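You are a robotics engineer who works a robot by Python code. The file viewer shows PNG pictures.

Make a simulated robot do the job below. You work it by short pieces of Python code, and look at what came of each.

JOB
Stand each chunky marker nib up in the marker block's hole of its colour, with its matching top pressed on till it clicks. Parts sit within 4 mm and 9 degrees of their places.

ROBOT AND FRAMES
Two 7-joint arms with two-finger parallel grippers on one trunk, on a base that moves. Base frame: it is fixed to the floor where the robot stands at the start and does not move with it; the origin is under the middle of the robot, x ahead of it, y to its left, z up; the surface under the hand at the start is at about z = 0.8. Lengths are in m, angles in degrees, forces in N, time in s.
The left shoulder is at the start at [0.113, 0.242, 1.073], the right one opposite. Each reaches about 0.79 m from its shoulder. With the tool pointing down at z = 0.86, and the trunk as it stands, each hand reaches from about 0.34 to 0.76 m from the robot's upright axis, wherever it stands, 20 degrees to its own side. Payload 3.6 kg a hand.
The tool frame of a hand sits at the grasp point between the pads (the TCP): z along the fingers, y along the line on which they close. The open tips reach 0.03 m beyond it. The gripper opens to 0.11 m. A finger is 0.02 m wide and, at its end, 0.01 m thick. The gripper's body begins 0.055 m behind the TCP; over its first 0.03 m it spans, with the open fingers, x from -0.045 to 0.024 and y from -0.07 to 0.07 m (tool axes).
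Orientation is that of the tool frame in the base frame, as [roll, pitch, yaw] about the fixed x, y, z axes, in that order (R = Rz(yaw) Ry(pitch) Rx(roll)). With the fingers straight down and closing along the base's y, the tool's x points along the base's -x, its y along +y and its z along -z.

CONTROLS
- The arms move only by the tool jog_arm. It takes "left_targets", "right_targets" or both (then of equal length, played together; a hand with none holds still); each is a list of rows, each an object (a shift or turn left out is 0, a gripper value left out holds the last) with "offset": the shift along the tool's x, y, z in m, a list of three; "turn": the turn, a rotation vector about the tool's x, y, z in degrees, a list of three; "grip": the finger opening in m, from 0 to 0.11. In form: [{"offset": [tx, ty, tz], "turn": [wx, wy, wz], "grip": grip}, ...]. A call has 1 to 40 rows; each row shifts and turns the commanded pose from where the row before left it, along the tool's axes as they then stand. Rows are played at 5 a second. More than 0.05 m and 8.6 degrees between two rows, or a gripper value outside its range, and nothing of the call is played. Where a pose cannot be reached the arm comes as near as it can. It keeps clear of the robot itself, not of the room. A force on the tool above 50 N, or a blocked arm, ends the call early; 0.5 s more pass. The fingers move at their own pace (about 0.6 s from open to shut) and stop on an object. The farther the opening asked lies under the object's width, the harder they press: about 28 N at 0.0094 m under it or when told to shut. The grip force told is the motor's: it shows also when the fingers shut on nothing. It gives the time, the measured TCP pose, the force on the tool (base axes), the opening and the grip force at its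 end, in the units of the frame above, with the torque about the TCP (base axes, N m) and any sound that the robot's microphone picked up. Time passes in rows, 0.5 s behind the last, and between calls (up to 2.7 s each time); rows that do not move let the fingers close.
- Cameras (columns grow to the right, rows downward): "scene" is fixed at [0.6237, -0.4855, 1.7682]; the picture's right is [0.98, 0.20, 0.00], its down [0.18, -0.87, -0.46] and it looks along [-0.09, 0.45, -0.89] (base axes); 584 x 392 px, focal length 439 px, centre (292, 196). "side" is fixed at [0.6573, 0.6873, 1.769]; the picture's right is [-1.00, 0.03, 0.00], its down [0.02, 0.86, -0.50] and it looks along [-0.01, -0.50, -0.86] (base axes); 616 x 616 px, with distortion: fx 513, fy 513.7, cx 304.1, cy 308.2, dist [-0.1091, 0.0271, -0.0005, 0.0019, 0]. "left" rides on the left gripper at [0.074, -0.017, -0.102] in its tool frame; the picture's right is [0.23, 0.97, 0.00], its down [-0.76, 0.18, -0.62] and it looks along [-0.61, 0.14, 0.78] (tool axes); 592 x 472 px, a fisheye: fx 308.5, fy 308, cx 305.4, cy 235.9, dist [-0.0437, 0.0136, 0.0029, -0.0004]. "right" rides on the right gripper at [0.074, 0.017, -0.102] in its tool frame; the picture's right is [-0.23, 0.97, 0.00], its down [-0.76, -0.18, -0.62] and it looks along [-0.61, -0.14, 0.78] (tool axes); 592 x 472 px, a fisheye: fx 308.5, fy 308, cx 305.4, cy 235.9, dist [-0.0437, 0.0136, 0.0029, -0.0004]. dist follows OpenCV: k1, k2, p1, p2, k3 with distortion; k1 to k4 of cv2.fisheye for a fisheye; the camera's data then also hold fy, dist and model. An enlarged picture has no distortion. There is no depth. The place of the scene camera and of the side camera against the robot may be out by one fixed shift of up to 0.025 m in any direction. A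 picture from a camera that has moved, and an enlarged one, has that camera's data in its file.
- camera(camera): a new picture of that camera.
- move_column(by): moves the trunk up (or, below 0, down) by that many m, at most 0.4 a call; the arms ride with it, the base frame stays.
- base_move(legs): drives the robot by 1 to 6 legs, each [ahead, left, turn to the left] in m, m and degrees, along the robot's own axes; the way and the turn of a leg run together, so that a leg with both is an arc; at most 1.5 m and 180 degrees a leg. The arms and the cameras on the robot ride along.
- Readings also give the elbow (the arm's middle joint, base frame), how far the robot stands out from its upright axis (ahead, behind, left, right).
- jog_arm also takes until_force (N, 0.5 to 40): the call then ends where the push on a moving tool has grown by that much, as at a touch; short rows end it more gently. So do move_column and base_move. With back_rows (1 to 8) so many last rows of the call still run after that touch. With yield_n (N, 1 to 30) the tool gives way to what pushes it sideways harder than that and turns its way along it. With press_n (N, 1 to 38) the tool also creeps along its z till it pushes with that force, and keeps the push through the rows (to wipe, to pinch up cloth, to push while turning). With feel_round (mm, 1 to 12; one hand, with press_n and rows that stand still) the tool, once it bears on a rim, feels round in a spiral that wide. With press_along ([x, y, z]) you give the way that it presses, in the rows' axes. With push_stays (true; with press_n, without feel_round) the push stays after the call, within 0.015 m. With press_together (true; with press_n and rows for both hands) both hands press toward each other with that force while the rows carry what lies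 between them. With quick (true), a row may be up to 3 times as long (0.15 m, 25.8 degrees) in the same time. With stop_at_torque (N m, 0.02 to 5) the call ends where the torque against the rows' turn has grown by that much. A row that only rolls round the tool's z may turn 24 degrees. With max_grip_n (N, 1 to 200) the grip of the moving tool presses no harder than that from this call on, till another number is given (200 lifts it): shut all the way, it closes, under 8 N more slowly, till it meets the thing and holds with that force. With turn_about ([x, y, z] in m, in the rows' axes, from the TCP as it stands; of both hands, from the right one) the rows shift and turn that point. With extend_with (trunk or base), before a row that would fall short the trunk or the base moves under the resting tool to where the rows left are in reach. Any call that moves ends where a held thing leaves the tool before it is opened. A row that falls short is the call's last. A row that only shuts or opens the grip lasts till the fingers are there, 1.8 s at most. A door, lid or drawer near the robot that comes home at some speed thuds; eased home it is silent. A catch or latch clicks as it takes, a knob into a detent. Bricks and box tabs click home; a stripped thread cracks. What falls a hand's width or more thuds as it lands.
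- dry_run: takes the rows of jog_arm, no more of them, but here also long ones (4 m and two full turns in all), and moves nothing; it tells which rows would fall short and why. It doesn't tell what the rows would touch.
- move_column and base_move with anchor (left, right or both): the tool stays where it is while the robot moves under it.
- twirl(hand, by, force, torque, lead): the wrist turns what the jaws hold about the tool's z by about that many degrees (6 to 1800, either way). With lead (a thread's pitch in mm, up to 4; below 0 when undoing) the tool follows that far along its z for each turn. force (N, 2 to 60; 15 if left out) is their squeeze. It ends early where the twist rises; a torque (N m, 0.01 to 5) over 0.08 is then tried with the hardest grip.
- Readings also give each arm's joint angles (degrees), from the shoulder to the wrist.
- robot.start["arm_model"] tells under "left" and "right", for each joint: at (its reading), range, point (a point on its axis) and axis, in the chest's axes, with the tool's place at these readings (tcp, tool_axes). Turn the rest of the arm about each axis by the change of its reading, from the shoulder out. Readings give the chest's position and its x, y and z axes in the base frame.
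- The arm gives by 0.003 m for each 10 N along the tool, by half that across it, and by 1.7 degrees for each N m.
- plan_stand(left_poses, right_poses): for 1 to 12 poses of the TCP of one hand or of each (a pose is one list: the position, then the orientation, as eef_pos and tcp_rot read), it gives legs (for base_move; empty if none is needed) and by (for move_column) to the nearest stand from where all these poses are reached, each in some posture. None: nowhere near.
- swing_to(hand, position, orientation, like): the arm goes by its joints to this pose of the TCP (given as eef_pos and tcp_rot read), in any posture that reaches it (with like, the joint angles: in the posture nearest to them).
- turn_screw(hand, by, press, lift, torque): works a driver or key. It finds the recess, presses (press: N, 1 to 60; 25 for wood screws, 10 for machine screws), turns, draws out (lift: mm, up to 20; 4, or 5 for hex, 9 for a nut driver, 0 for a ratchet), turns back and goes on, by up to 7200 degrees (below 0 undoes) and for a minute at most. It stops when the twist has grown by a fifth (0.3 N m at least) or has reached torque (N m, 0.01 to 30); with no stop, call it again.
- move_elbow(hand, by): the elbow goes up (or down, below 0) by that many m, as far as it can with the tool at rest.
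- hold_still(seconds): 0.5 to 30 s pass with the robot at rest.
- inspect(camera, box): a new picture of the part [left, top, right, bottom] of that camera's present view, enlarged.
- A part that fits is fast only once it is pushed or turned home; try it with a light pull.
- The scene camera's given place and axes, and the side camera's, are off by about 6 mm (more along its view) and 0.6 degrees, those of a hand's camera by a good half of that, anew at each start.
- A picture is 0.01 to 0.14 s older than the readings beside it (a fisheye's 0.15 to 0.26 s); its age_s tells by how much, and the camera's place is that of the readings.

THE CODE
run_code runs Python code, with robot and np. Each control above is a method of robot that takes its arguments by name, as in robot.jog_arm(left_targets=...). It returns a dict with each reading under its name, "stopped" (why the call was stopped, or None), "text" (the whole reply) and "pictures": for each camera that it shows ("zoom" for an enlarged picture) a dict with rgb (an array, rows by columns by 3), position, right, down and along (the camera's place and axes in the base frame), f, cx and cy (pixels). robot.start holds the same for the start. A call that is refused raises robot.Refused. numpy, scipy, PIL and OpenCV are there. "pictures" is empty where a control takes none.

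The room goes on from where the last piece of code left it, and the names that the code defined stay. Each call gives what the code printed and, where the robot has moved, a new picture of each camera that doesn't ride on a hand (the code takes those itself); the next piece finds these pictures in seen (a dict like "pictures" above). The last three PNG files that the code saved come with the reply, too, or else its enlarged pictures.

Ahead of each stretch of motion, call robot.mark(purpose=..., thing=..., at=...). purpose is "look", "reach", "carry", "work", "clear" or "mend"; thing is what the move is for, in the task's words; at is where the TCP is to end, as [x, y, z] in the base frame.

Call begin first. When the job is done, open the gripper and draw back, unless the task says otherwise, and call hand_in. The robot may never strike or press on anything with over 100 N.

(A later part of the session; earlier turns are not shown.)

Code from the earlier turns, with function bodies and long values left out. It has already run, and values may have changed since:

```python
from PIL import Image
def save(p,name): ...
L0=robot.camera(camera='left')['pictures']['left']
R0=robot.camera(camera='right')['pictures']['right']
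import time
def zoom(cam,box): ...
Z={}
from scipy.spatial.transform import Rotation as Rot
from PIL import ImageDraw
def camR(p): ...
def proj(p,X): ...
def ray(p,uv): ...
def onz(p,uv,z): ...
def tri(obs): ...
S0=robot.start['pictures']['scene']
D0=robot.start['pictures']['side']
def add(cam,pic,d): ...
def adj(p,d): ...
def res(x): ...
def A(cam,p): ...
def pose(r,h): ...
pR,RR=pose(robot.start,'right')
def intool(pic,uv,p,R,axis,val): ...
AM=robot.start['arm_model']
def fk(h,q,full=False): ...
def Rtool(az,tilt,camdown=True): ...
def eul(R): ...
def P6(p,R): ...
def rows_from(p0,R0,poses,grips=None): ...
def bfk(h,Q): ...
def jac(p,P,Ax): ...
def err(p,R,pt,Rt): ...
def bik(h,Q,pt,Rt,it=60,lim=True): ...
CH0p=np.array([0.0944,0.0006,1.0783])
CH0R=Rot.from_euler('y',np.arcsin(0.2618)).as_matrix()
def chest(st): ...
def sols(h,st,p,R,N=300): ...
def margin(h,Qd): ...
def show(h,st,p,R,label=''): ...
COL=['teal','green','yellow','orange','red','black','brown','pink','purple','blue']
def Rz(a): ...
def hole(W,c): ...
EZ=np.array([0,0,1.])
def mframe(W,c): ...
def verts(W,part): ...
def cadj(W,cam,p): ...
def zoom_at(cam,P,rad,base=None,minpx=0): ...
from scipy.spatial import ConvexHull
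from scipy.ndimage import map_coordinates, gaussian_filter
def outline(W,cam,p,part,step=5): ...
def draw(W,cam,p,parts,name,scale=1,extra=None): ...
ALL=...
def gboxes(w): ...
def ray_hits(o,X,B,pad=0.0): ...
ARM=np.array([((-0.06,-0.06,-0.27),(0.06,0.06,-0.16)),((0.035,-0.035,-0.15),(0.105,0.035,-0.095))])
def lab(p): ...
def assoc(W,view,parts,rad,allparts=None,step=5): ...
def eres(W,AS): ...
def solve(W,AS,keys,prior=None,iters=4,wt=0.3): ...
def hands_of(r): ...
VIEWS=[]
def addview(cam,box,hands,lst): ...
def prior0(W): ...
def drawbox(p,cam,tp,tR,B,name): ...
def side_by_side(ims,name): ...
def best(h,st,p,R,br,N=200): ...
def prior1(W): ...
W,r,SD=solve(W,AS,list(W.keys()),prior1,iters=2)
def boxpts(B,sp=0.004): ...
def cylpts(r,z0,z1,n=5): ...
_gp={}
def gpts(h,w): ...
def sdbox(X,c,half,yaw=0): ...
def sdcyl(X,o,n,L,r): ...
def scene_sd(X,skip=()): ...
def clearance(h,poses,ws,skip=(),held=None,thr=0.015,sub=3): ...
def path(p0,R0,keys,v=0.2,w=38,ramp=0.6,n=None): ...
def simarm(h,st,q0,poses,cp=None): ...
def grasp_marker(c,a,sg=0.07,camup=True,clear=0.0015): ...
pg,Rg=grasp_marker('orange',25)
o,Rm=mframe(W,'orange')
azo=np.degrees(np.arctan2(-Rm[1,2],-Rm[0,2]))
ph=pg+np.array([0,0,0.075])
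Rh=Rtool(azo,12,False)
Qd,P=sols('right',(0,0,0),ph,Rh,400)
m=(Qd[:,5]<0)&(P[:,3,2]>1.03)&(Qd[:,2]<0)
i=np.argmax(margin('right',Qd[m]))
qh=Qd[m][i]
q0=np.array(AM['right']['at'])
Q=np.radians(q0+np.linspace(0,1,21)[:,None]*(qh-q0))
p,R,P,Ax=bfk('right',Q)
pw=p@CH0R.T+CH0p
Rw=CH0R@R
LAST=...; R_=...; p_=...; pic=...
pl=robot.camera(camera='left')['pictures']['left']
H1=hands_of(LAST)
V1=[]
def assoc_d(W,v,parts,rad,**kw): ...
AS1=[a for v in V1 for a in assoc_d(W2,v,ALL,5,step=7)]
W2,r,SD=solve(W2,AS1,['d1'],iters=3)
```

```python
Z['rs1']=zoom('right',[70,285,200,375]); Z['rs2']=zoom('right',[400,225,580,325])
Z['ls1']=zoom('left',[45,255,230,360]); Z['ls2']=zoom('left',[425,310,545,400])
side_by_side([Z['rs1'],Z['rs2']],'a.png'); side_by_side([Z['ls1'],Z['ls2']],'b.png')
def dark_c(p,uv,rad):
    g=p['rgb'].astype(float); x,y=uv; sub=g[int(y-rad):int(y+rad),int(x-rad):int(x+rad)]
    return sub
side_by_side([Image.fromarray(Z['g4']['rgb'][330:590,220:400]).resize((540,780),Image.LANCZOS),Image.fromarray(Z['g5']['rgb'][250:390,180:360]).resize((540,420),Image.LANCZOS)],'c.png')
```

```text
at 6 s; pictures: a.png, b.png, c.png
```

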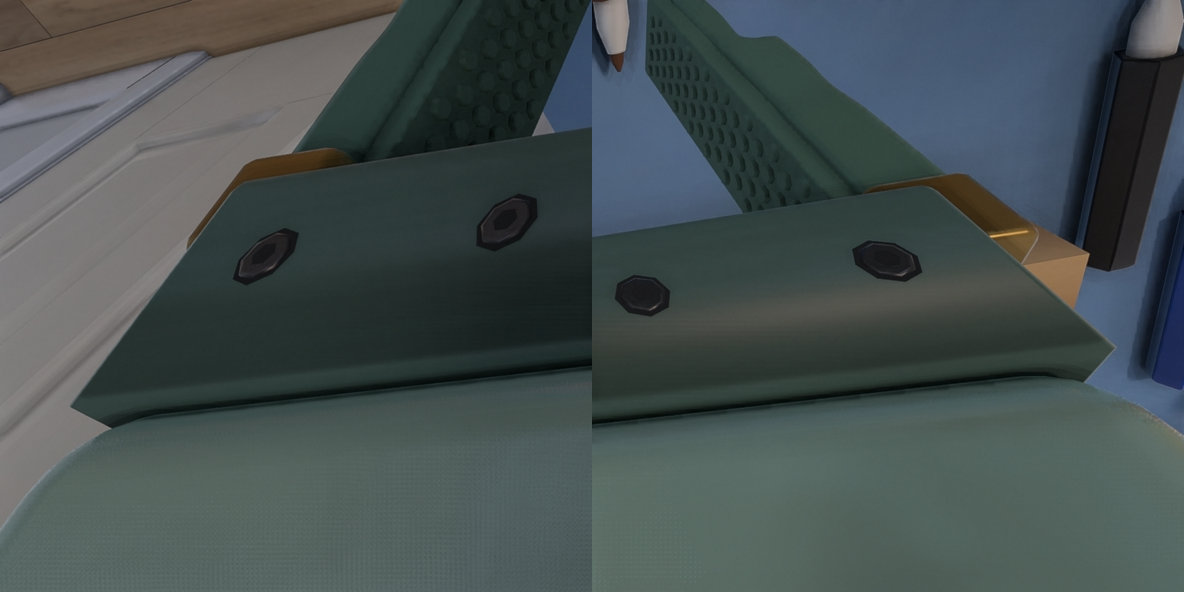

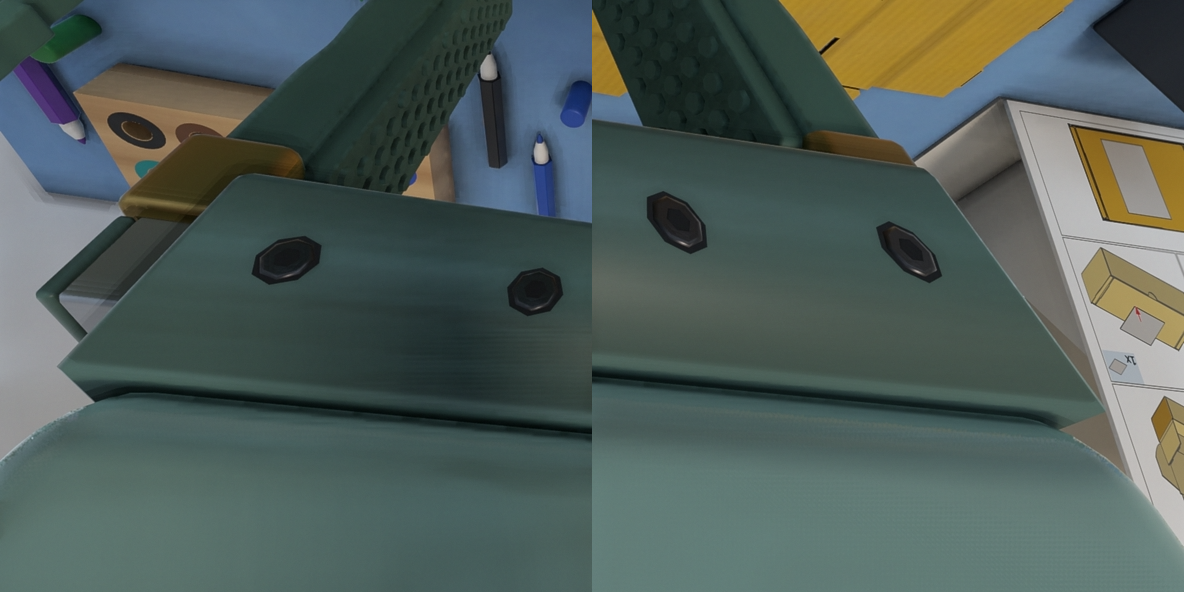

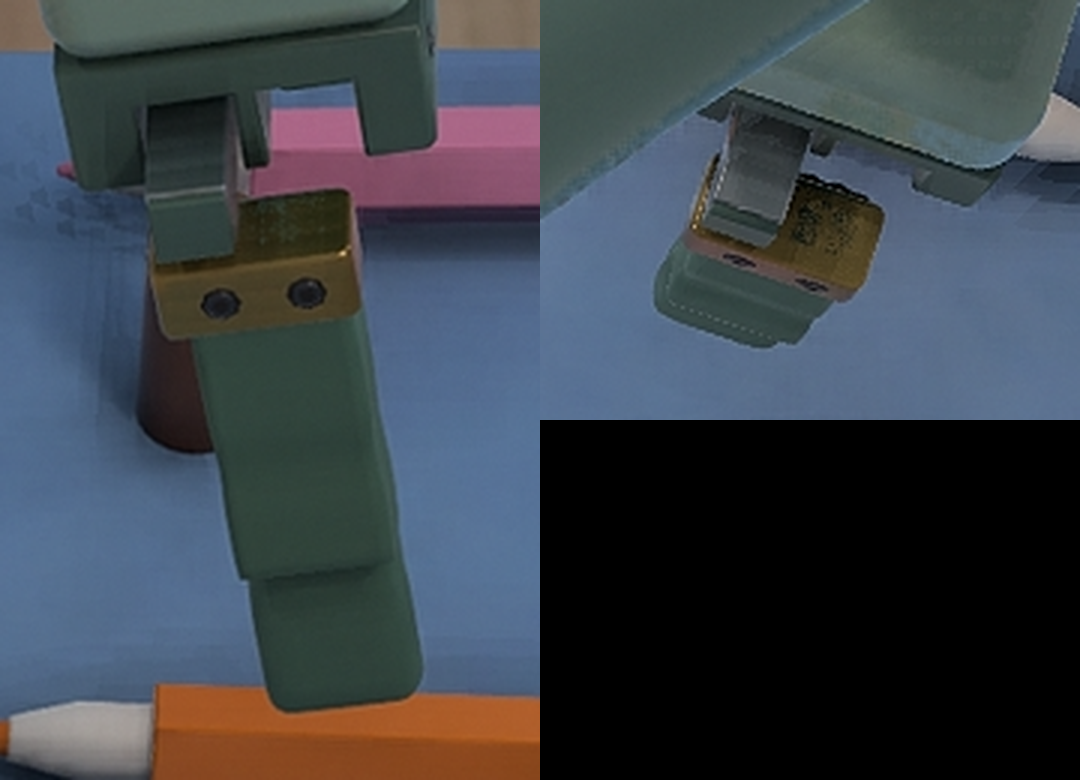

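```python
MP={'right':np.array([0.074,0.017,-0.102]),'left':np.array([0.074,-0.017,-0.102])}
MR={}
for h,s in (('right',1),('left',-1)):
    M=np.array([[-0.228*s,0.9737,0],[-0.761,-0.179*s,-0.6235],[-0.607,-0.141*s,0.782]]).T; MR[h]=Rot.from_matrix(M).as_matrix()
STOPS={}
def tcp_from_cam(h,p):
    R=Rot.from_matrix(camR(p).T@MR[h].T).as_matrix(); return p['position']-R@MP[h],R
def add_stop(name,r,pics):
    S={}
    for h in('left','right'):
        p,R=pose(r,h)
        if h in pics:
            p2,R2=tcp_from_cam(h,pics[h]); p=(p+p2)/2; R=Rot.from_matrix([R,R2]).mean().as_matrix()
        S[h]=(p,R,r[h+'_gripper_width']); W[f'd_{name}_{h}']=np.zeros(6)
    STOPS[name]=S
def tcp(W,stop,h):
    p,R,w=STOPS[stop][h]; d=W[f'd_{stop}_{h}']; return p+d[:3],Rot.from_rotvec(d[3:]).as_matrix()@R
def campose(W,v):
    cam=v['cam']
    if cam in('scene','side'): return adj(v['pic'],W['cam_'+cam])
    p,R=tcp(W,v['stop'],cam); m=W['mnt_'+cam]; Rc=R@Rot.from_rotvec(m[3:]).as_matrix()@MR[cam]
    return dict(v['pic'],position=p+R@(MP[cam]+m[:3]),right=Rc[:,0],down=Rc[:,1],along=Rc[:,2])
def vkeys(v): return ['cam_'+v['cam']] if v['cam'] in('scene','side') else ['mnt_'+v['cam'],f"d_{v['stop']}_{v['cam']}"]
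# the state of each part at a stop: key in W and the hand that holds it (or None)
STATE={'m_'+c:('m_'+c,None) for c in COL}; STATE.update({'c_'+c:('c_'+c,None) for c in COL}); STATE['blk']=('blk',None)
def pstate(v,part): return v['state']['blk' if part[0] in('ring','block') else ('c_' if part[0]=='cap' else 'm_')+part[1]]
def pkeys(v,part):
    k,h=pstate(v,part); dim={'ring':'bdim','block':'bdim','cap':'cdim'}.get(part[0],'mdim')
    return [k,dim,'zt']+([f"d_{v['stop']}_{h}"] if h else [])
def verts2(W,v,part):
    k,h=pstate(v,part); kind,c=part; W_={x:W[x] for x in('zt','bdim','mdim','cdim')}
    if kind in('ring','block'): W_['blk']=W[k]; V=verts(W_,part)
    elif kind=='cap' and len(W[k])==5:
        m=W[k]; W_['c_'+c]=np.zeros(3); R0_=v['state'].get('R0'+k,np.eye(3)); V=verts(W_,part)@(R0_@Rot.from_rotvec([m[3],m[4],0]).as_matrix()).T+m[:3]
    else: W_[('c_' if kind=='cap' else 'm_')+c]=W[k]; V=verts(W_,part)
    if h: p,R=tcp(W,v['stop'],h); V=V@R.T+p
    return V
def outline2(q,V,step=5):
    c=(V-q['position'])@camR(q).T
    if (c[:,2]<0.015).any(): return None
    uv=proj(q,V); Hh,Ww=q['rgb'].shape[:2]
    if uv[:,0].max()<0 or uv[:,0].min()>Ww or uv[:,1].max()<0 or uv[:,1].min()>Hh: return None
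    hv=ConvexHull(c[:,:2]/c[:,2:]).vertices; b=np.roll(hv,-1); L=np.linalg.norm(uv[hv]-uv[b],axis=1); cs=np.r_[0,np.cumsum(L)]
    if cs[-1]>60000: return None
    s=np.arange(0,cs[-1],step); k=np.searchsorted(cs,s,'right')-1; I=hv[k]; J=b[k]; T=(s-cs[k])/L[k]
    X=V[I]*(1-T)[:,None]+V[J]*T[:,None]; u=proj(q,X); t=proj(q,X+1e-3*(V[J]-V[I]))-u; t/=np.linalg.norm(t,axis=1,keepdims=True)
    ok=(u[:,0]>0)&(u[:,0]<Ww)&(u[:,1]>0)&(u[:,1]<Hh)
    if not ok.any(): return None
    return I[ok],J[ok],T[ok],X[ok],u[ok],np.c_[t[:,1],-t[:,0]][ok]
def assoc2(W,v,parts,rad,step=7):
    q=campose(W,v); L=lab(v['pic']); Hh,Ww=L.shape[:2]; out=[]; hulls={}; OL={}
    for part in ALL:
        V=verts2(W,v,part); o=outline2(q,V,step)
        if o is None: continue
        OL[part]=o
        if part[0]!='ring': hulls[part]=ConvexHull(V).equations
    for part in parts:
        if part not in OL: continue
        I,J,T,X,u,n=OL[part]; ok=(u[:,0]>rad+3)&(u[:,0]<Ww-rad-4)&(u[:,1]>rad+3)&(u[:,1]<Hh-rad-4)
        for h in('left','right'):
            tp,tR=tcp(W,v['stop'],h); oo=tR.T@(q['position']-tp); XX=(X-tp)@tR; B=gboxes(STOPS[v['stop']][h][2])
            ok&=~ray_hits(oo,XX,B[:4],0.002)&~ray_hits(oo,XX,B[4:],0.0012)
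            if h!=v['cam']: ok&=~ray_hits(oo,XX,ARM,0.003)
        for k,E in hulls.items():
            if k==part or (k[0]=='block' and part[0]=='ring'): continue
            same=k[1]==part[1] and k[0] in('barrel','neck') and part[0] in('barrel','neck')
            pad=0.0006 if same else (0.0 if k[0]=='block' else 0.001)
            d=X-q['position']; den=d@E[:,:3].T; num=-(E[:,:3]@q['position']+E[:,3]-pad)[None]; den=np.where(np.abs(den)<1e-12,1e-12,den); t=num/den
            tn=np.where(den<0,t,-9).max(1); tf=np.where(den>0,t,9).min(1); ok&=~((tn<tf)&(tn<1.0))
        if not ok.any(): continue
        I,J,T,u,n=I[ok],J[ok],T[ok],u[ok],n[ok]; s=np.arange(-rad-1,rad+1.01,0.5); tt=np.c_[-n[:,1],n[:,0]]; prof=0
        for off in (-1.5,0,1.5):
            pts=u[:,None]+n[:,None]*s[None,:,None]+tt[:,None]*off-0.5
            prof=prof+np.stack([map_coordinates(L[:,:,ch],[pts[...,1],pts[...,0]],order=1) for ch in range(3)],-1)/3
        wl=1.0 if (part[0]=='neck' or part[1]=='black') else 0.35
        g=np.linalg.norm((prof[:,2:]-prof[:,:-2])*np.array([wl,1,1]),axis=-1); ss=s[1:-1]
        k=np.argmax(g*np.exp(-0.5*(ss/(1.5*rad))**2),1); good=(k>0)&(k<len(ss)-1); k=np.clip(k,1,len(ss)-2); ar=np.arange(len(k))
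        a,b,c=g[ar,k-1],g[ar,k],g[ar,k+1]; sub=np.clip(0.5*(a-c)/np.minimum(a-2*b+c,-1e-6),-1,1)*0.5; good&=b>1.3
        if good.sum()<3: continue
        def f(W,v=v,part=part,I=I[good],J=J[good],T=T[good][:,None],n=n[good],u=(u+n*(ss[k]+sub)[:,None])[good]):
            V=verts2(W,v,part); return ((proj(campose(W,v),V[I]*(1-T)+V[J]*T)-u)*n).sum(1)
        out.append(dict(f=f,keys=vkeys(v)+pkeys(v,part),wt=0.3 if part[0]=='ring' else 0.15,c=0.5 if part[0]=='ring' else 1.0,tag=(v['stop'],v['cam'],part)))
    return out
def ptobs(v,h,fn,uv,sig):
    def f(W): p,R=tcp(W,v['stop'],h); return (proj(campose(W,v),R@np.array(fn(W['g'],STOPS[v['stop']][h][2]/2))+p)[0]-np.array(uv)-0.5)/sig
    return dict(f=f,keys=vkeys(v)+['g',f"d_{v['stop']}_{h}"],wt=1,c=2,tag=(v['stop'],v['cam'],('pt',uv)))
def pri(k,mean,sig): return dict(f=lambda W:(W[k]-mean)/np.array(sig),keys=[k],wt=1,c=1e9,tag=('prior',k,None))
def gsolve(W,BL,keys,iters=3,damp=1e1):
    W={k:v.copy() for k,v in W.items()}; off={}; n=0
    for k in keys: off[k]=n; n+=len(W[k])
    for it in range(iters):
        Hs=np.eye(n)*damp; gv=np.zeros(n)
        for b in BL:
            ks=[k for k in dict.fromkeys(b['keys']) if k in off]
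            if not ks: continue
            r=b['f'](W); w=b['wt']/np.sqrt(1+(r/b['c'])**2); cols=[]; ix=[]
            for k in ks:
                for i in range(len(W[k])):
                    W[k][i]+=1e-6; cols.append((b['f'](W)-r)/1e-6*w); W[k][i]-=1e-6; ix.append(off[k]+i)
            Jm=np.array(cols).T; Hs[np.ix_(ix,ix)]+=Jm.T@Jm; gv[ix]+=Jm.T@(r*w)
        dx=-np.linalg.solve(Hs,gv)
        for k in keys: W[k]+=dx[off[k]:off[k]+len(W[k])]
    sdv=np.sqrt(np.diag(np.linalg.inv(Hs))); return W,{k:sdv[off[k]:off[k]+len(W[k])] for k in keys}
def draw2(W,v,parts=ALL,extra=None):
    q=campose(W,v); im=Image.fromarray(v['pic']['rgb']); d=ImageDraw.Draw(im)
    for part in parts:
        o=outline2(q,verts2(W,v,part),7)
        if o is not None:
            for x,y in o[4]-0.5: d.ellipse([x-.6,y-.6,x+.6,y+.6],fill=(255,255,0))
    if extra is not None:
        for x,y in proj(q,extra)-0.5: d.ellipse([x-2,y-2,x+2,y+2],fill=(255,0,255))
    return im
def V_(cam,pic,stop): return dict(cam=cam,pic=pic,stop=stop,state=dict(STATE))
add_stop('s0',robot.start,{'left':L0,'right':R0}); add_stop('s1',LAST,{'left':pl,'right':pic})
for h in('left','right'):
    d=W['cam_'+h]; W['mnt_'+h]=np.r_[MR[h]@d[:3],MR[h]@d[3:]]
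VW=[V_(v['cam'],v['pic'],'s0') for v in VIEWS]+[V_(v['cam'],v['pic'],'s1') for v in V1]
# g: 0 pad half width,1 pad tip z,2 rail face x,3 screw z,4,5 screw y,6 corner x,7 corner y,8 corner z,9 brass screw x,10 its y past the pad,11 its z,12 finger tip y past the pad,13 finger tip z, 14 pad y offset
W['g']=np.array([0.009,0.028,0.0225,-0.06,0.025,0.048,0.022,0.0635,-0.074,0.0055,0.017,-0.052,0.009,0.028,0.0])
PT=[]
def handpts(h,stop,pa,pb,sa,sb,A1,B1,A2,B2,s1,s2,s3,s4,k1,k2):
    va,vb,wa,wb=V_(h,pa,stop[0]),V_(h,pb,stop[0]),V_(h,sa,stop[1]),V_(h,sb,stop[1])
    for v,s,uA,uB in((va,-1,A1,B1),(vb,1,A2,B2)):
        PT.append(ptobs(v,h,lambda g,w,s=s:(g[0],s*(w+g[14]),g[1]),uA,2.5)); PT.append(ptobs(v,h,lambda g,w,s=s:(-g[0],s*(w+g[14]),g[1]),uB,2.5))
    for v,s,uo,ui,uk in((wa,-1,s1,s2,k1),(wb,1,s4,s3,k2)):
        PT.append(ptobs(v,h,lambda g,w,s=s:(g[2],s*g[5],g[3]),uo,1)); PT.append(ptobs(v,h,lambda g,w,s=s:(g[2],s*g[4],g[3]),ui,1)); PT.append(ptobs(v,h,lambda g,w,s=s:(g[6],s*g[7],g[8]),uk,2))
handpts('right',('s0','s1'),Z['rf2'],Z['rf1'],Z['rs1'],Z['rs2'],(435,85),(495,203),(88,133),(83,280),(265.5,256),(506.5,222),(50.5,295.5),(295,261),(71,407),(523,348))
handpts('left',('s0','s1'),Z['lf2'],Z['lf1'],Z['ls1'],Z['ls2'],(523,111),(524,226),(105,54),(46,163),(286.5,260),(535,291.5),(85,222.5),(317,252),(58,366),(512,410))
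def fixpts(v,h,s,sp,sm,tip=None):
    PT.append(ptobs(v,h,lambda g,w:(g[9],s*(w+g[10]),g[11]),sp,0.7)); PT.append(ptobs(v,h,lambda g,w:(-g[9],s*(w+g[10]),g[11]),sm,0.7))
    if tip: PT.append(ptobs(v,h,lambda g,w:(0,s*(w+g[12]),g[13]),tip,1.2))
fixpts(V_('side',Z['g1'],'s0'),'right',1,(293,429),(264.5,429),(246.5,589))
fixpts(V_('side',Z['side_fing'],'s0'),'left',1,(345,432),(304.5,433),(245,575))
fixpts(V_('scene',Z['g3'],'s0'),'left',-1,(271,260),(292.5,262.5),(301,356))
fixpts(V_('side',Z['g4'],'s1'),'right',1,(220+307/3-.33,330+293/3-.33),(220+220/3-.33,330+303/3-.33),(220+347/3,330+707/3))
fixpts(V_('scene',Z['g5'],'s1'),'right',-1,(180+199/3-.33,250+261/3-.33),(180+271/3-.33,250+286/3-.33))
def priors(W):
    BL=[dict(f=lambda W:np.r_[(W['cam_scene'][:3]+W['cam_side'][:3])/2/0.012,(W['cam_scene'][:3]-W['cam_side'][:3])/0.006,W['cam_scene'][3:]/0.007,W['cam_side'][3:]/0.007],keys=['cam_scene','cam_side'],wt=1,c=1e9,tag=('prior','fixed',None))]
    for k in W:
        if k.startswith('mnt_'): BL.append(pri(k,0,[0.002]*3+[0.004]*3))
        if k.startswith('d_'): BL.append(pri(k,0,[0.0005]*3+[0.0015]*3))
    BL.append(pri('bdim',np.array([0.04,0.05,0.045,0.0185,0.055,0.12]),[0.001,0.0001,0.0001,0.001,0.001,0.001]))
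    BL.append(pri('g',np.array([0.009,0.028,0.0225,-0.06,0.025,0.048,0.022,0.0635,-0.074,0.0055,0.017,-0.052,0.009,0.028,0.0]),[0.002,0.004]+[0.005]*12+[0.0007]))
    return BL
for k in ['cam_left','cam_right','d1']: W.pop(k,None)
t0=time.time()
W,SD=gsolve(W,[b for v in VW[-4:] for b in assoc2(W,v,ALL,20)],['d_s1_right'],iters=3)
EB=[b for v in VW for b in assoc2(W,v,ALL,7)]
W,SD=gsolve(W,EB+PT+priors(W),list(W),iters=3)
EB=[b for v in VW for b in assoc2(W,v,ALL,4)]
W,SD=gsolve(W,EB+PT+priors(W),list(W),iters=3); print(time.time()-t0)
for k in W:
    if k[:2] not in('m_','c_'): print(k,W[k].round(4),SD[k].round(4))
print([ (b['tag'][1],b['f'](W).round(1).tolist()) for b in PT])
print(np.median(np.abs(np.concatenate([b['f'](W) for b in EB]))))
```

```text
6.099015474319458
zt [0.8037] [0.0012]
blk [ 0.7122 -0.1509 -0.0093] [0.0005 0.0005 0.0013]
bdim [0.0399 0.05   0.045  0.0184 0.0548 0.1196] [0.0003 0.0001 0.0001 0.     0.0001 0.0002]
mdim [0.0087 0.0948 0.1246 0.0058] [0.     0.0003 0.0003 0.0001]
cdim [0.009  0.0369] [0.0001 0.0003]
cam_scene [-0.0043 -0.0109 -0.004  -0.0026  0.0018  0.0094] [0.0014 0.0015 0.0017 0.0015 0.0016 0.0011]
cam_side [-0.0044 -0.0004 -0.0097  0.0028  0.0074  0.0006] [0.0013 0.0011 0.0019 0.0009 0.0011 0.0011]
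d_s0_left [ 0.0002  0.0001  0.0002 -0.0006  0.0002  0.0003] [0.0004 0.0004 0.0004 0.001  0.0013 0.0012]
d_s0_right [ 0.0001  0.0001 -0.0002  0.0001  0.0001  0.0003] [0.0004 0.0004 0.0004 0.0011 0.0012 0.0011]
d_s1_left [ 0. -0. -0. -0. -0.  0.] [0.0005 0.0005 0.0005 0.0015 0.0015 0.0015]
d_s1_right [-0.0003 -0.0001  0.0001  0.0002 -0.0002 -0.0002] [0.0004 0.0004 0.0004 0.0011 0.0013 0.0011]
mnt_left [-0.0017 -0.001   0.0044  0.0014 -0.0017  0.0031] [0.0005 0.0003 0.0011 0.0009 0.0018 0.0013]
mnt_right [-0.0058 -0.0035 -0.0008  0.0012  0.0009 -0.0063] [0.0005 0.0002 0.0011 0.0009 0.0018 0.0011]
g [ 0.0097  0.0266  0.0234 -0.0679  0.0255  0.0464  0.0229  0.0556 -0.0781
  0.0055  0.0164 -0.0527  0.01    0.0258  0.0012] [0.0001 0.0012 0.0005 0.0011 0.0003 0.0005 0.0005 0.0006 0.0011 0.0001
 0.0005 0.0012 0.0008 0.0013 0.0003]
[('right', [-0.2, -0.2]), ('right', [0.3, -0.5]), ('right', [-0.3, 0.7]), ('right', [-0.2, -0.6]), ('right', [0.1, 0.4]), ('right', [-0.1, 0.4]), ('right', [0.2, -0.5]), ('right', [-0.0, -0.3]), ('right', [-0.2, -0.1]), ('right', [0.4, 0.1]), ('left', [-0.1, -0.5]), ('left', [0.2, 3.2]), ('left', [0.4, 0.6]), ('left', [-0.4, 0.0]), ('left', [0.1, -0.5]), ('left', [-0.1, -0.2]), ('left', [0.1, 0.5]), ('left', [0.1, 0.2]), ('left', [-0.1, -0.0]), ('left', [0.0, -0.1]), ('side', [0.2, -0.3]), ('side', [-0.3, 0.2]), ('side', [0.1, 1.0]), ('side', [-0.2, 0.3]), ('side', [0.0, -0.1]), ('side', [0.2, -0.4]), ('scene', [-0.1, -0.9]), ('scene', [-0.5, 0.6]), ('scene', [0.1, 0.6]), ('side', [-0.2, -0.2]), ('side', [0.5, 0.2]), ('side', [-0.4, -0.8]), ('scene', [-0.1, -0.1]), ('scene', [0.6, 0.1])]
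0.22722016949924034
at 6 s; pictures: none, as the robot has not moved
```

```python
LT=0.0268
def gboxes(w):
    B=[((-0.0235,-0.0562,-0.079),(0.0235,0.0562,-0.055)),((-0.024,-0.055,-0.110),(0.024,0.055,-0.079)),((-0.045,-0.026,-0.114),(-0.02,0.026,-0.066)),((-0.037,-0.037,-0.16),(0.037,0.037,-0.110))]
    for s in (1,-1):
        for (x,t,z0,z1) in ((0.0102,0.0112,-0.002,LT),(0.011,0.0155,-0.047,-0.002),(0.013,0.0168,-0.059,-0.047)):
            a,b=sorted((s*w/2,s*(w/2+t))); B.append(((-x,a,z0),(x,b,z1)))
    return np.array(B)
_gp.clear()
e3=campose(W,V_('side',Z['side_3'],'s0')); e2=campose(W,V_('side',Z['side_2'],'s0')); e1=campose(W,V_('scene',Z['scene_2'],'s0'))
E=np.concatenate([onz(e3,[(132,0),(77,610)],W['zt'][0]),onz(e2,[(70,0),(17,610)],W['zt'][0]),onz(e1,[(400,0),(364,390)],W['zt'][0])]); kf=np.polyfit(E[:,1],E[:,0],1); WALL=[kf[1],kf[0]]; print('wall',WALL)
CUR={h:tcp(W,'s1',h) for h in('left','right')}; GR={'left':0.11,'right':0.11}
def brief(r,h):
    print(h,'stopped:',r['stopped'],'| pos',r[h+'_eef_pos'],'rot',r[h+'_tcp_rot'],'F',r[h+'_contact_force'],'M',r[h+'_moment'],'w',r[h+'_gripper_width'],'gf',r[h+'_gripper_force'],'q',r[h+'_joint angles'],'elb',r[h+'_elbow'],'t',r['clock'])
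    known=('stopped','text','clock','pictures','trunk travel left (down, up)','robot x, y, heading','stands out','chest position','chest axes')
    for k,v in r.items():
        if k not in known and not k.startswith(('left_','right_')): print('   ',k,':',v)
def play(plans,**kw):
    """plans: {hand:(poses,grips)}"""
    global LAST
    n=max(len(p[0]) for p in plans.values()); args={}
    for h,(poses,grips) in plans.items():
        rows=rows_from(*CUR[h],poses,grips); rows+=[{'offset':[0,0,0],'turn':[0,0,0]} for _ in range(n-len(rows))]; args[h+'_targets']=rows
    r=robot.jog_arm(**args,**kw); LAST=r
    for h,(poses,grips) in plans.items():
        pm,Rm=pose(r,h); pt,Rt=poses[-1]; e=pm-pt; brief(r,h); print('    miss mm',(e*1000).round(1),'deg',Rot.from_matrix(Rm@Rt.T).as_rotvec(degrees=True).round(2))
        CUR[h]=(pt,Rt) if (r['stopped'] is None and np.linalg.norm(e)<0.004 and not kw.get('press_n')) else (pm,Rm)
        for g in (grips or []):
            if g is not None: GR[h]=g
    return r
def dry(h,poses,start=None):
    out=[]
    r=robot.dry_run(**{h+'_targets':rows_from(*(start or CUR[h]),poses)}); return r['text']
pg,Rg=grasp_marker('orange',25,clear=0.001)
po=path(*CUR['right'],[(pg+0.02*EZ,Rg,dict(v=0.12)),(pg,Rg,dict(v=0.05))]); po+=[po[-1]]*2
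gr=[0.034]+[None]*(len(po)-2)+[0.0]
print(len(po),clearance('right',po,0.034),dry('right',po))
robot.mark(purpose='reach',thing='orange marker',at=[float(v) for v in pg])
r=play({'right':(po,gr)})
pic=robot.camera(camera='right')['pictures']['right']; save(pic,'a.png')
```

```text
wall [np.float64(0.8413046069851721), np.float64(0.007733957118286089)]
9 {'fing-table': (0.9, 6.7), 'fing-m_orange': (8.3, 5.7)} every row is in reach
right stopped: None | pos [0.528, -0.2432, 0.8341] rot [179.9, -25.1, 176.0] F [0.3, 0.8, -0.6] M [0.0, -0.01, 0.02] w 0.0164 gf 28.0 q [102.8, 38.4, -99.1, 79.4, 148.7, -119.9, 85.4] elb [0.3768, -0.4122, 1.0592] t 8.7
    right joints allow a turn about the tool's z of : [110.0, -290.0]
    miss mm [ 0.6 -0.2  0.9] deg [ 0.1   0.09 -0.07]
at 9 s; pictures: scene, side, a.png
```

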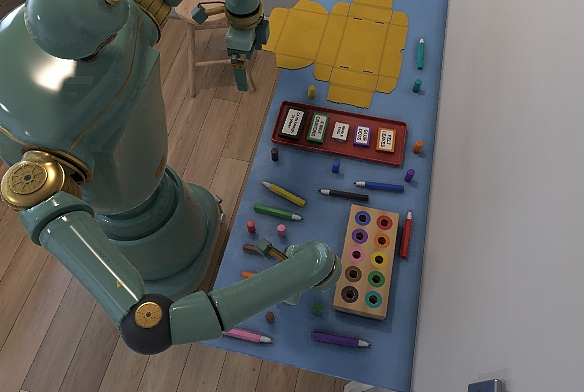

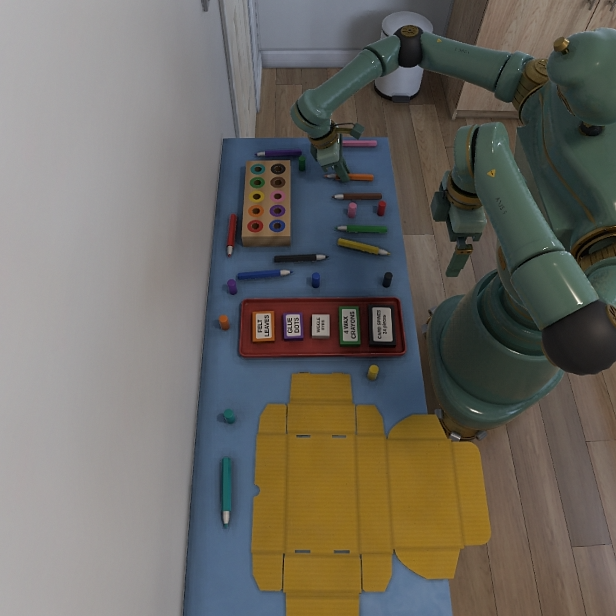

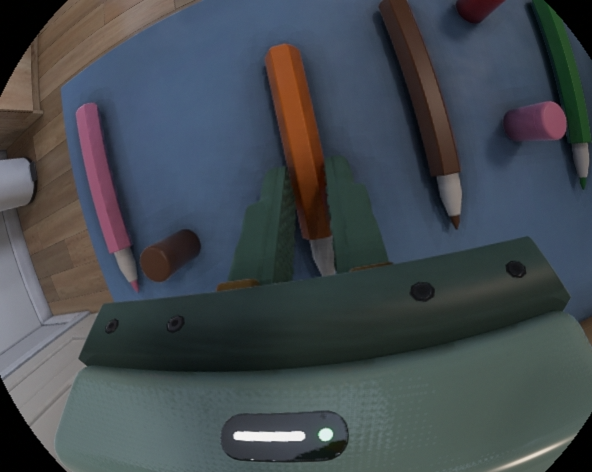

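```python
NS=[1]; BASE={'scene':S0,'side':D0}
def zoom_pts(cam,stop,base,X,margin=8,minpx=0):
    q=campose(W,V_(cam,base,stop)); X=np.atleast_2d(X)
    if (((X-q['position'])@q['along'])<0.02).any(): return None
    uv=proj(q,X); Hh,Ww=base['rgb'].shape[:2]; lo=uv.min(0)-margin; hi=uv.max(0)+margin; c=(lo+hi)/2; s=np.maximum((hi-lo)/2,minpx/2)
    box=np.round([max(0,c[0]-s[0]),max(0,c[1]-s[1]),min(Ww,c[0]+s[0]),min(Hh,c[1]+s[1])])
    if box[2]-box[0]<20 or box[3]-box[1]<20: return None
    try: return V_(cam,zoom(cam,box),stop)
    except robot.Refused as e: print('zoom refused',e); return None
def new_stop(hands):
    NS[0]+=1; name=f's{NS[0]}'; pics={h:robot.camera(camera=h)['pictures'][h] for h in hands}
    add_stop(name,LAST,pics); BASE.update(pics); return name
def wverts(stop,parts): return np.concatenate([verts2(W,dict(stop=stop,state=STATE),p) for p in parts])
def look(stop,cam,groups,**kw):
    vs=[zoom_pts(cam,stop,BASE[cam],g if isinstance(g,np.ndarray) else wverts(stop,g),**kw) for g in groups]; return [v for v in vs if v]
def MK(c): return [('barrel',c),('neck',c)]
def grab_marker(c,h,stop):
    o,Rm=mframe(W,c); p,R=tcp(W,stop,h); ot=R.T@(o-p); W['h_'+c]=np.r_[ot,Rot.from_matrix(R.T@Rm).as_rotvec()]; STATE['m_'+c]=('h_'+c,h)
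def fit(views,keys,rads=(12,5,3),extra=(),parts=ALL,iters=2):
    global W
    for rad in rads:
        BL=[b for v in views for b in assoc2(W,v,parts,rad)]
        W,SD=gsolve(W,BL+list(extra)+[pri(k,0,[0.0005]*3+[0.0015]*3) for k in keys if k.startswith('d_')],keys,iters=iters,damp=1e3)
    rr=np.concatenate([b['f'](W) for b in BL]); print('fit: n',len(rr),'median px',np.median(np.abs(rr)).round(2))
    for k in keys: print('  ',k,W[k].round(4),'sd',SD[k].round(4))
    return BL
def inhand(c):
    m=W['h_'+c]; return m[:3],Rot.from_rotvec(m[3:]).as_matrix()
s=new_stop(['right']); grab_marker('orange','right',s); o0,R0m=inhand('orange'); print(o0.round(4),R0m.round(3))
vs=look(s,'right',[MK('orange'),MK('brown'),MK('pink'),[('cap','brown')],[('cap','pink')]])+look(s,'side',[MK('orange')],minpx=103)+look(s,'scene',[MK('orange')],minpx=66)
BL=fit(vs,['h_orange',f'd_{s}_right']); print(inhand('orange')[1].round(3))
side_by_side([draw2(W,vs[0]),draw2(W,vs[-2])],'a.png'); side_by_side([draw2(W,vs[1]),draw2(W,vs[-1])],'b.png')
```

```text
[0.0631 0.0004 0.055 ] [[ 0.     0.423 -0.906]
 [ 1.     0.001  0.   ]
 [ 0.001 -0.906 -0.423]]
fit: n 1263 median px 0.34
   h_orange [ 6.2300e-02 -2.0000e-04  5.4200e-02 -1.5255e+00 -1.5206e+00  9.6700e-01] sd [0.0003 0.0003 0.0009 0.0258 0.018  0.0195]
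   d_s2_right [-0.0008  0.0003 -0.0002  0.0006  0.0003 -0.0001] sd [0.0001 0.0001 0.0001 0.0009 0.0013 0.0005]
[[ 0.004  0.424 -0.906]
 [ 1.    -0.001  0.003]
 [ 0.001 -0.906 -0.424]]
at 9 s; pictures: a.png, b.png
```

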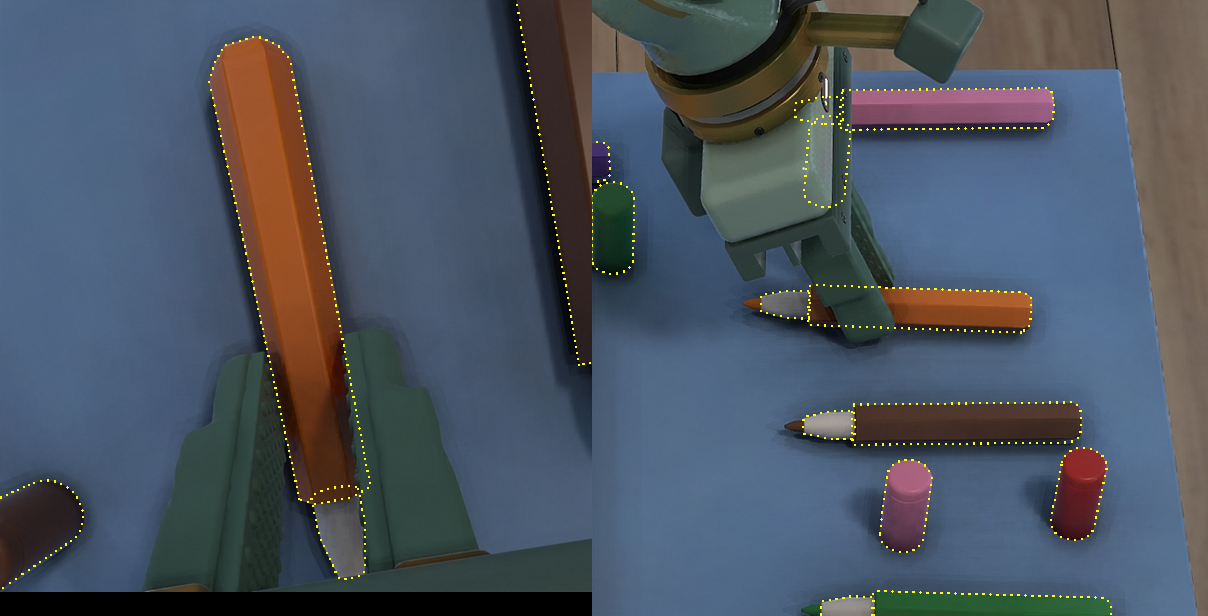

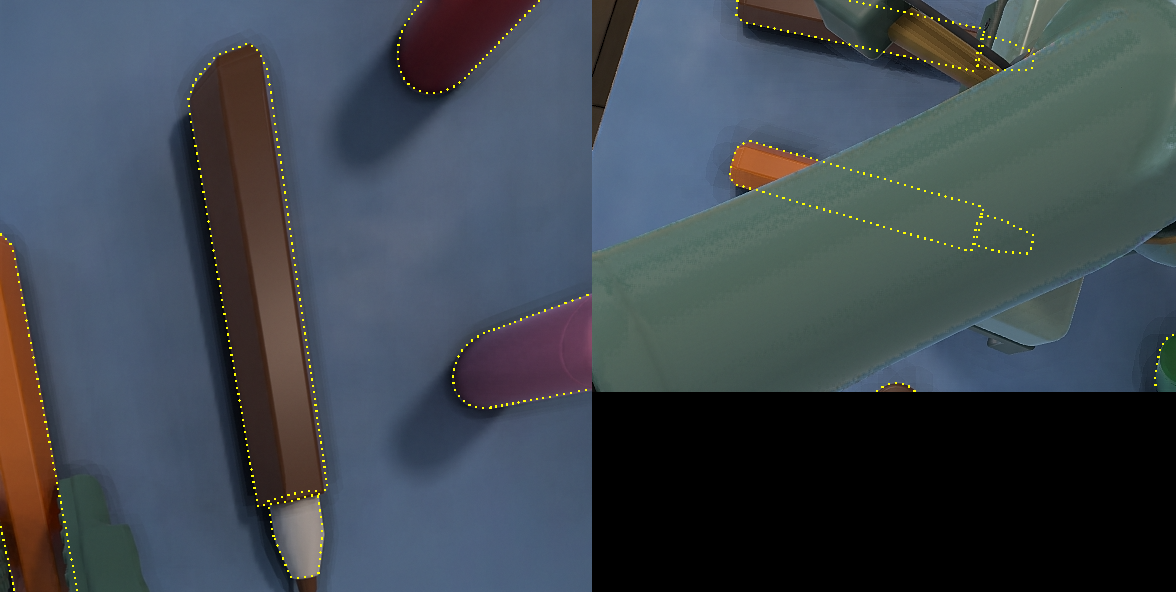

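```python
VW+=vs[:-1]
def place_pose(c,az,height,h='right'):
    """tool pose that holds marker c upright, butt `height` over its hole's rim, tool pointing to azimuth az"""
    o,Rm=inhand(c); n=Rm[:,2]; f=EZ-n*n[2]; f/=np.linalg.norm(f)
    a=np.radians(az); fw=np.array([np.cos(a),np.sin(a),0])
    R=np.stack([fw,np.cross(EZ,fw),EZ],1)@np.stack([f,np.cross(n,f),n]); return hole(W,c)+height*EZ-R@o,R
def heldpts(c):
    o,Rm=inhand(c); return np.concatenate([cylpts(0.0087,0,0.095,20),cylpts(0.0058,0.095,0.125,6)])@Rm.T+o
def slerp(Ra,Rb,t): return Rot.from_rotvec(t*Rot.from_matrix(Rb@Ra.T).as_rotvec()).as_matrix()@Ra
def armcheck(h,poses):
    cp=np.array(LAST['chest position']); cR=Rot.from_matrix(np.array(LAST['chest axes']).T).as_matrix()
    Qs,Ps,Es=simarm(h,None,LAST[h+'_joint angles'],poses,cp=(cp,cR)); mg=margin(h,Qs); i=np.argmin(mg)
    return f'arm: min margin {mg[i]:.0f} at {i} q={Qs[i].round().astype(int).tolist()} end q={Qs[-1].round().astype(int).tolist()} err {Es.max():.4f} elbow z min {Ps[:,3,2].min():.2f} end elbow {Ps[-1,3].round(2).tolist()} wrist x max {Ps[:,4:6,0].max():.3f}'
CUR['right']=tcp(W,s,'right'); p0,R0_=CUR['right']
pp,Rp=place_pose('orange',10,0.010)
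po=path(p0,R0_,[(p0+0.03*EZ,R0_,dict(v=0.1)),(pp+0.035*EZ,Rp),(pp,Rp,dict(v=0.08))])
print(len(po),pp,eul(Rp),clearance('right',po,0.0165,skip=('m_orange',),held=heldpts('orange'),thr=0.03)); print(armcheck('right',po)); print(dry('right',po))
```

```text
19 [ 0.71527276 -0.11007738  0.93296858] [np.float64(179.52977043152765), np.float64(64.94009722480912), np.float64(-170.5190917297461)] {'held-table': (5.4, 0.0), 'fing-table': (8.2, 0.0), 'held-block': (9.9, 18.0), 'held-m_brown': (18.9, 7.0)}
arm: min margin 12 at 1 q=[105, 39, -99, 81, 152, -122, 88] end q=[91, 32, -82, 95, 38, -67, 89] err 0.0000 elbow z min 1.01 end elbow [0.39, -0.38, 1.01] wrist x max 0.607
every row is in reach
at 9 s; pictures: scene, side
```

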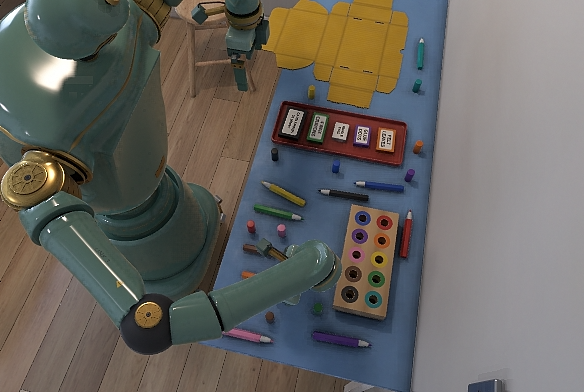

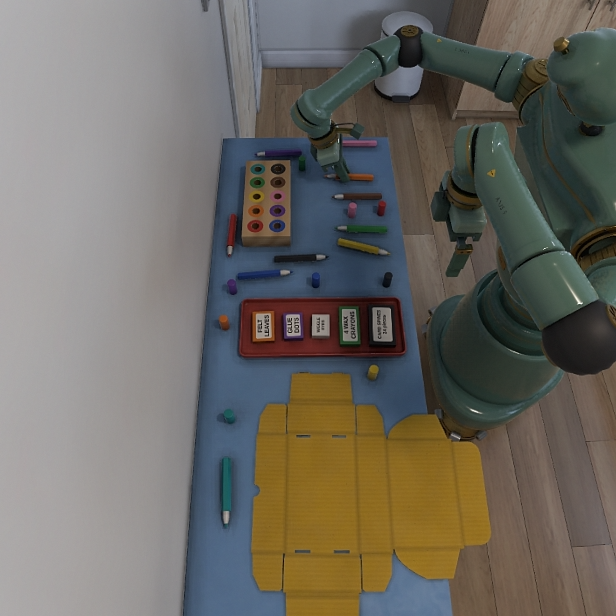

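```python
robot.mark(purpose='carry',thing='orange marker',at=[float(v) for v in pp-0.045*EZ])
r=play({'right':(po,None)})
s=new_stop(['right']); save(BASE['right'],'c.png')
def over_hole(c,h,s,fixed=('side','scene')):
    near=[k for k in COL if np.linalg.norm(hole(W,k)-hole(W,c))<0.075]
    vs=look(s,h,[[('barrel',c),('ring',c)],[('ring',k) for k in near]])
    for cam in fixed: vs+=look(s,cam,[MK(c)+[('ring',c)]],minpx=103 if cam=='side' else 66)
    return vs
def offset(c,h,s):
    o,Rm=inhand(c); p,R=tcp(W,s,h); b=R@o+p; n=R@Rm[:,2]; print('butt - hole mm',((b-hole(W,c))*1000).round(1),'lean deg',np.degrees(n[:2]).round(2))
vs=over_hole('orange','right',s); offset('orange','right',s)
side_by_side([draw2(W,vs[0]),draw2(W,vs[1])],'a.png'); side_by_side([draw2(W,vs[2]),draw2(W,vs[3])],'b.png')
```

```text
right stopped: None | pos [0.7166, -0.1098, 0.9344] rot [179.2, 65.0, -171.0] F [-0.1, 0.0, -0.7] M [0.02, 0.0, 0.0] w 0.0164 gf 27.4 q [91.6, 31.9, -82.0, 95.1, 38.4, -67.0, 88.8] elb [0.3878, -0.3829, 1.012] t 12.7
    right joints allow a turn about the tool's z of : [160.0, -310.0]
    miss mm [1.3 0.3 1.4] deg [ 0.15 -0.04 -0.18]
butt - hole mm [ 0.9 -0.6 11.6] lean deg [-0.07 -0.14]
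at 13 s; pictures: scene, side, c.png, a.png, b.png
```

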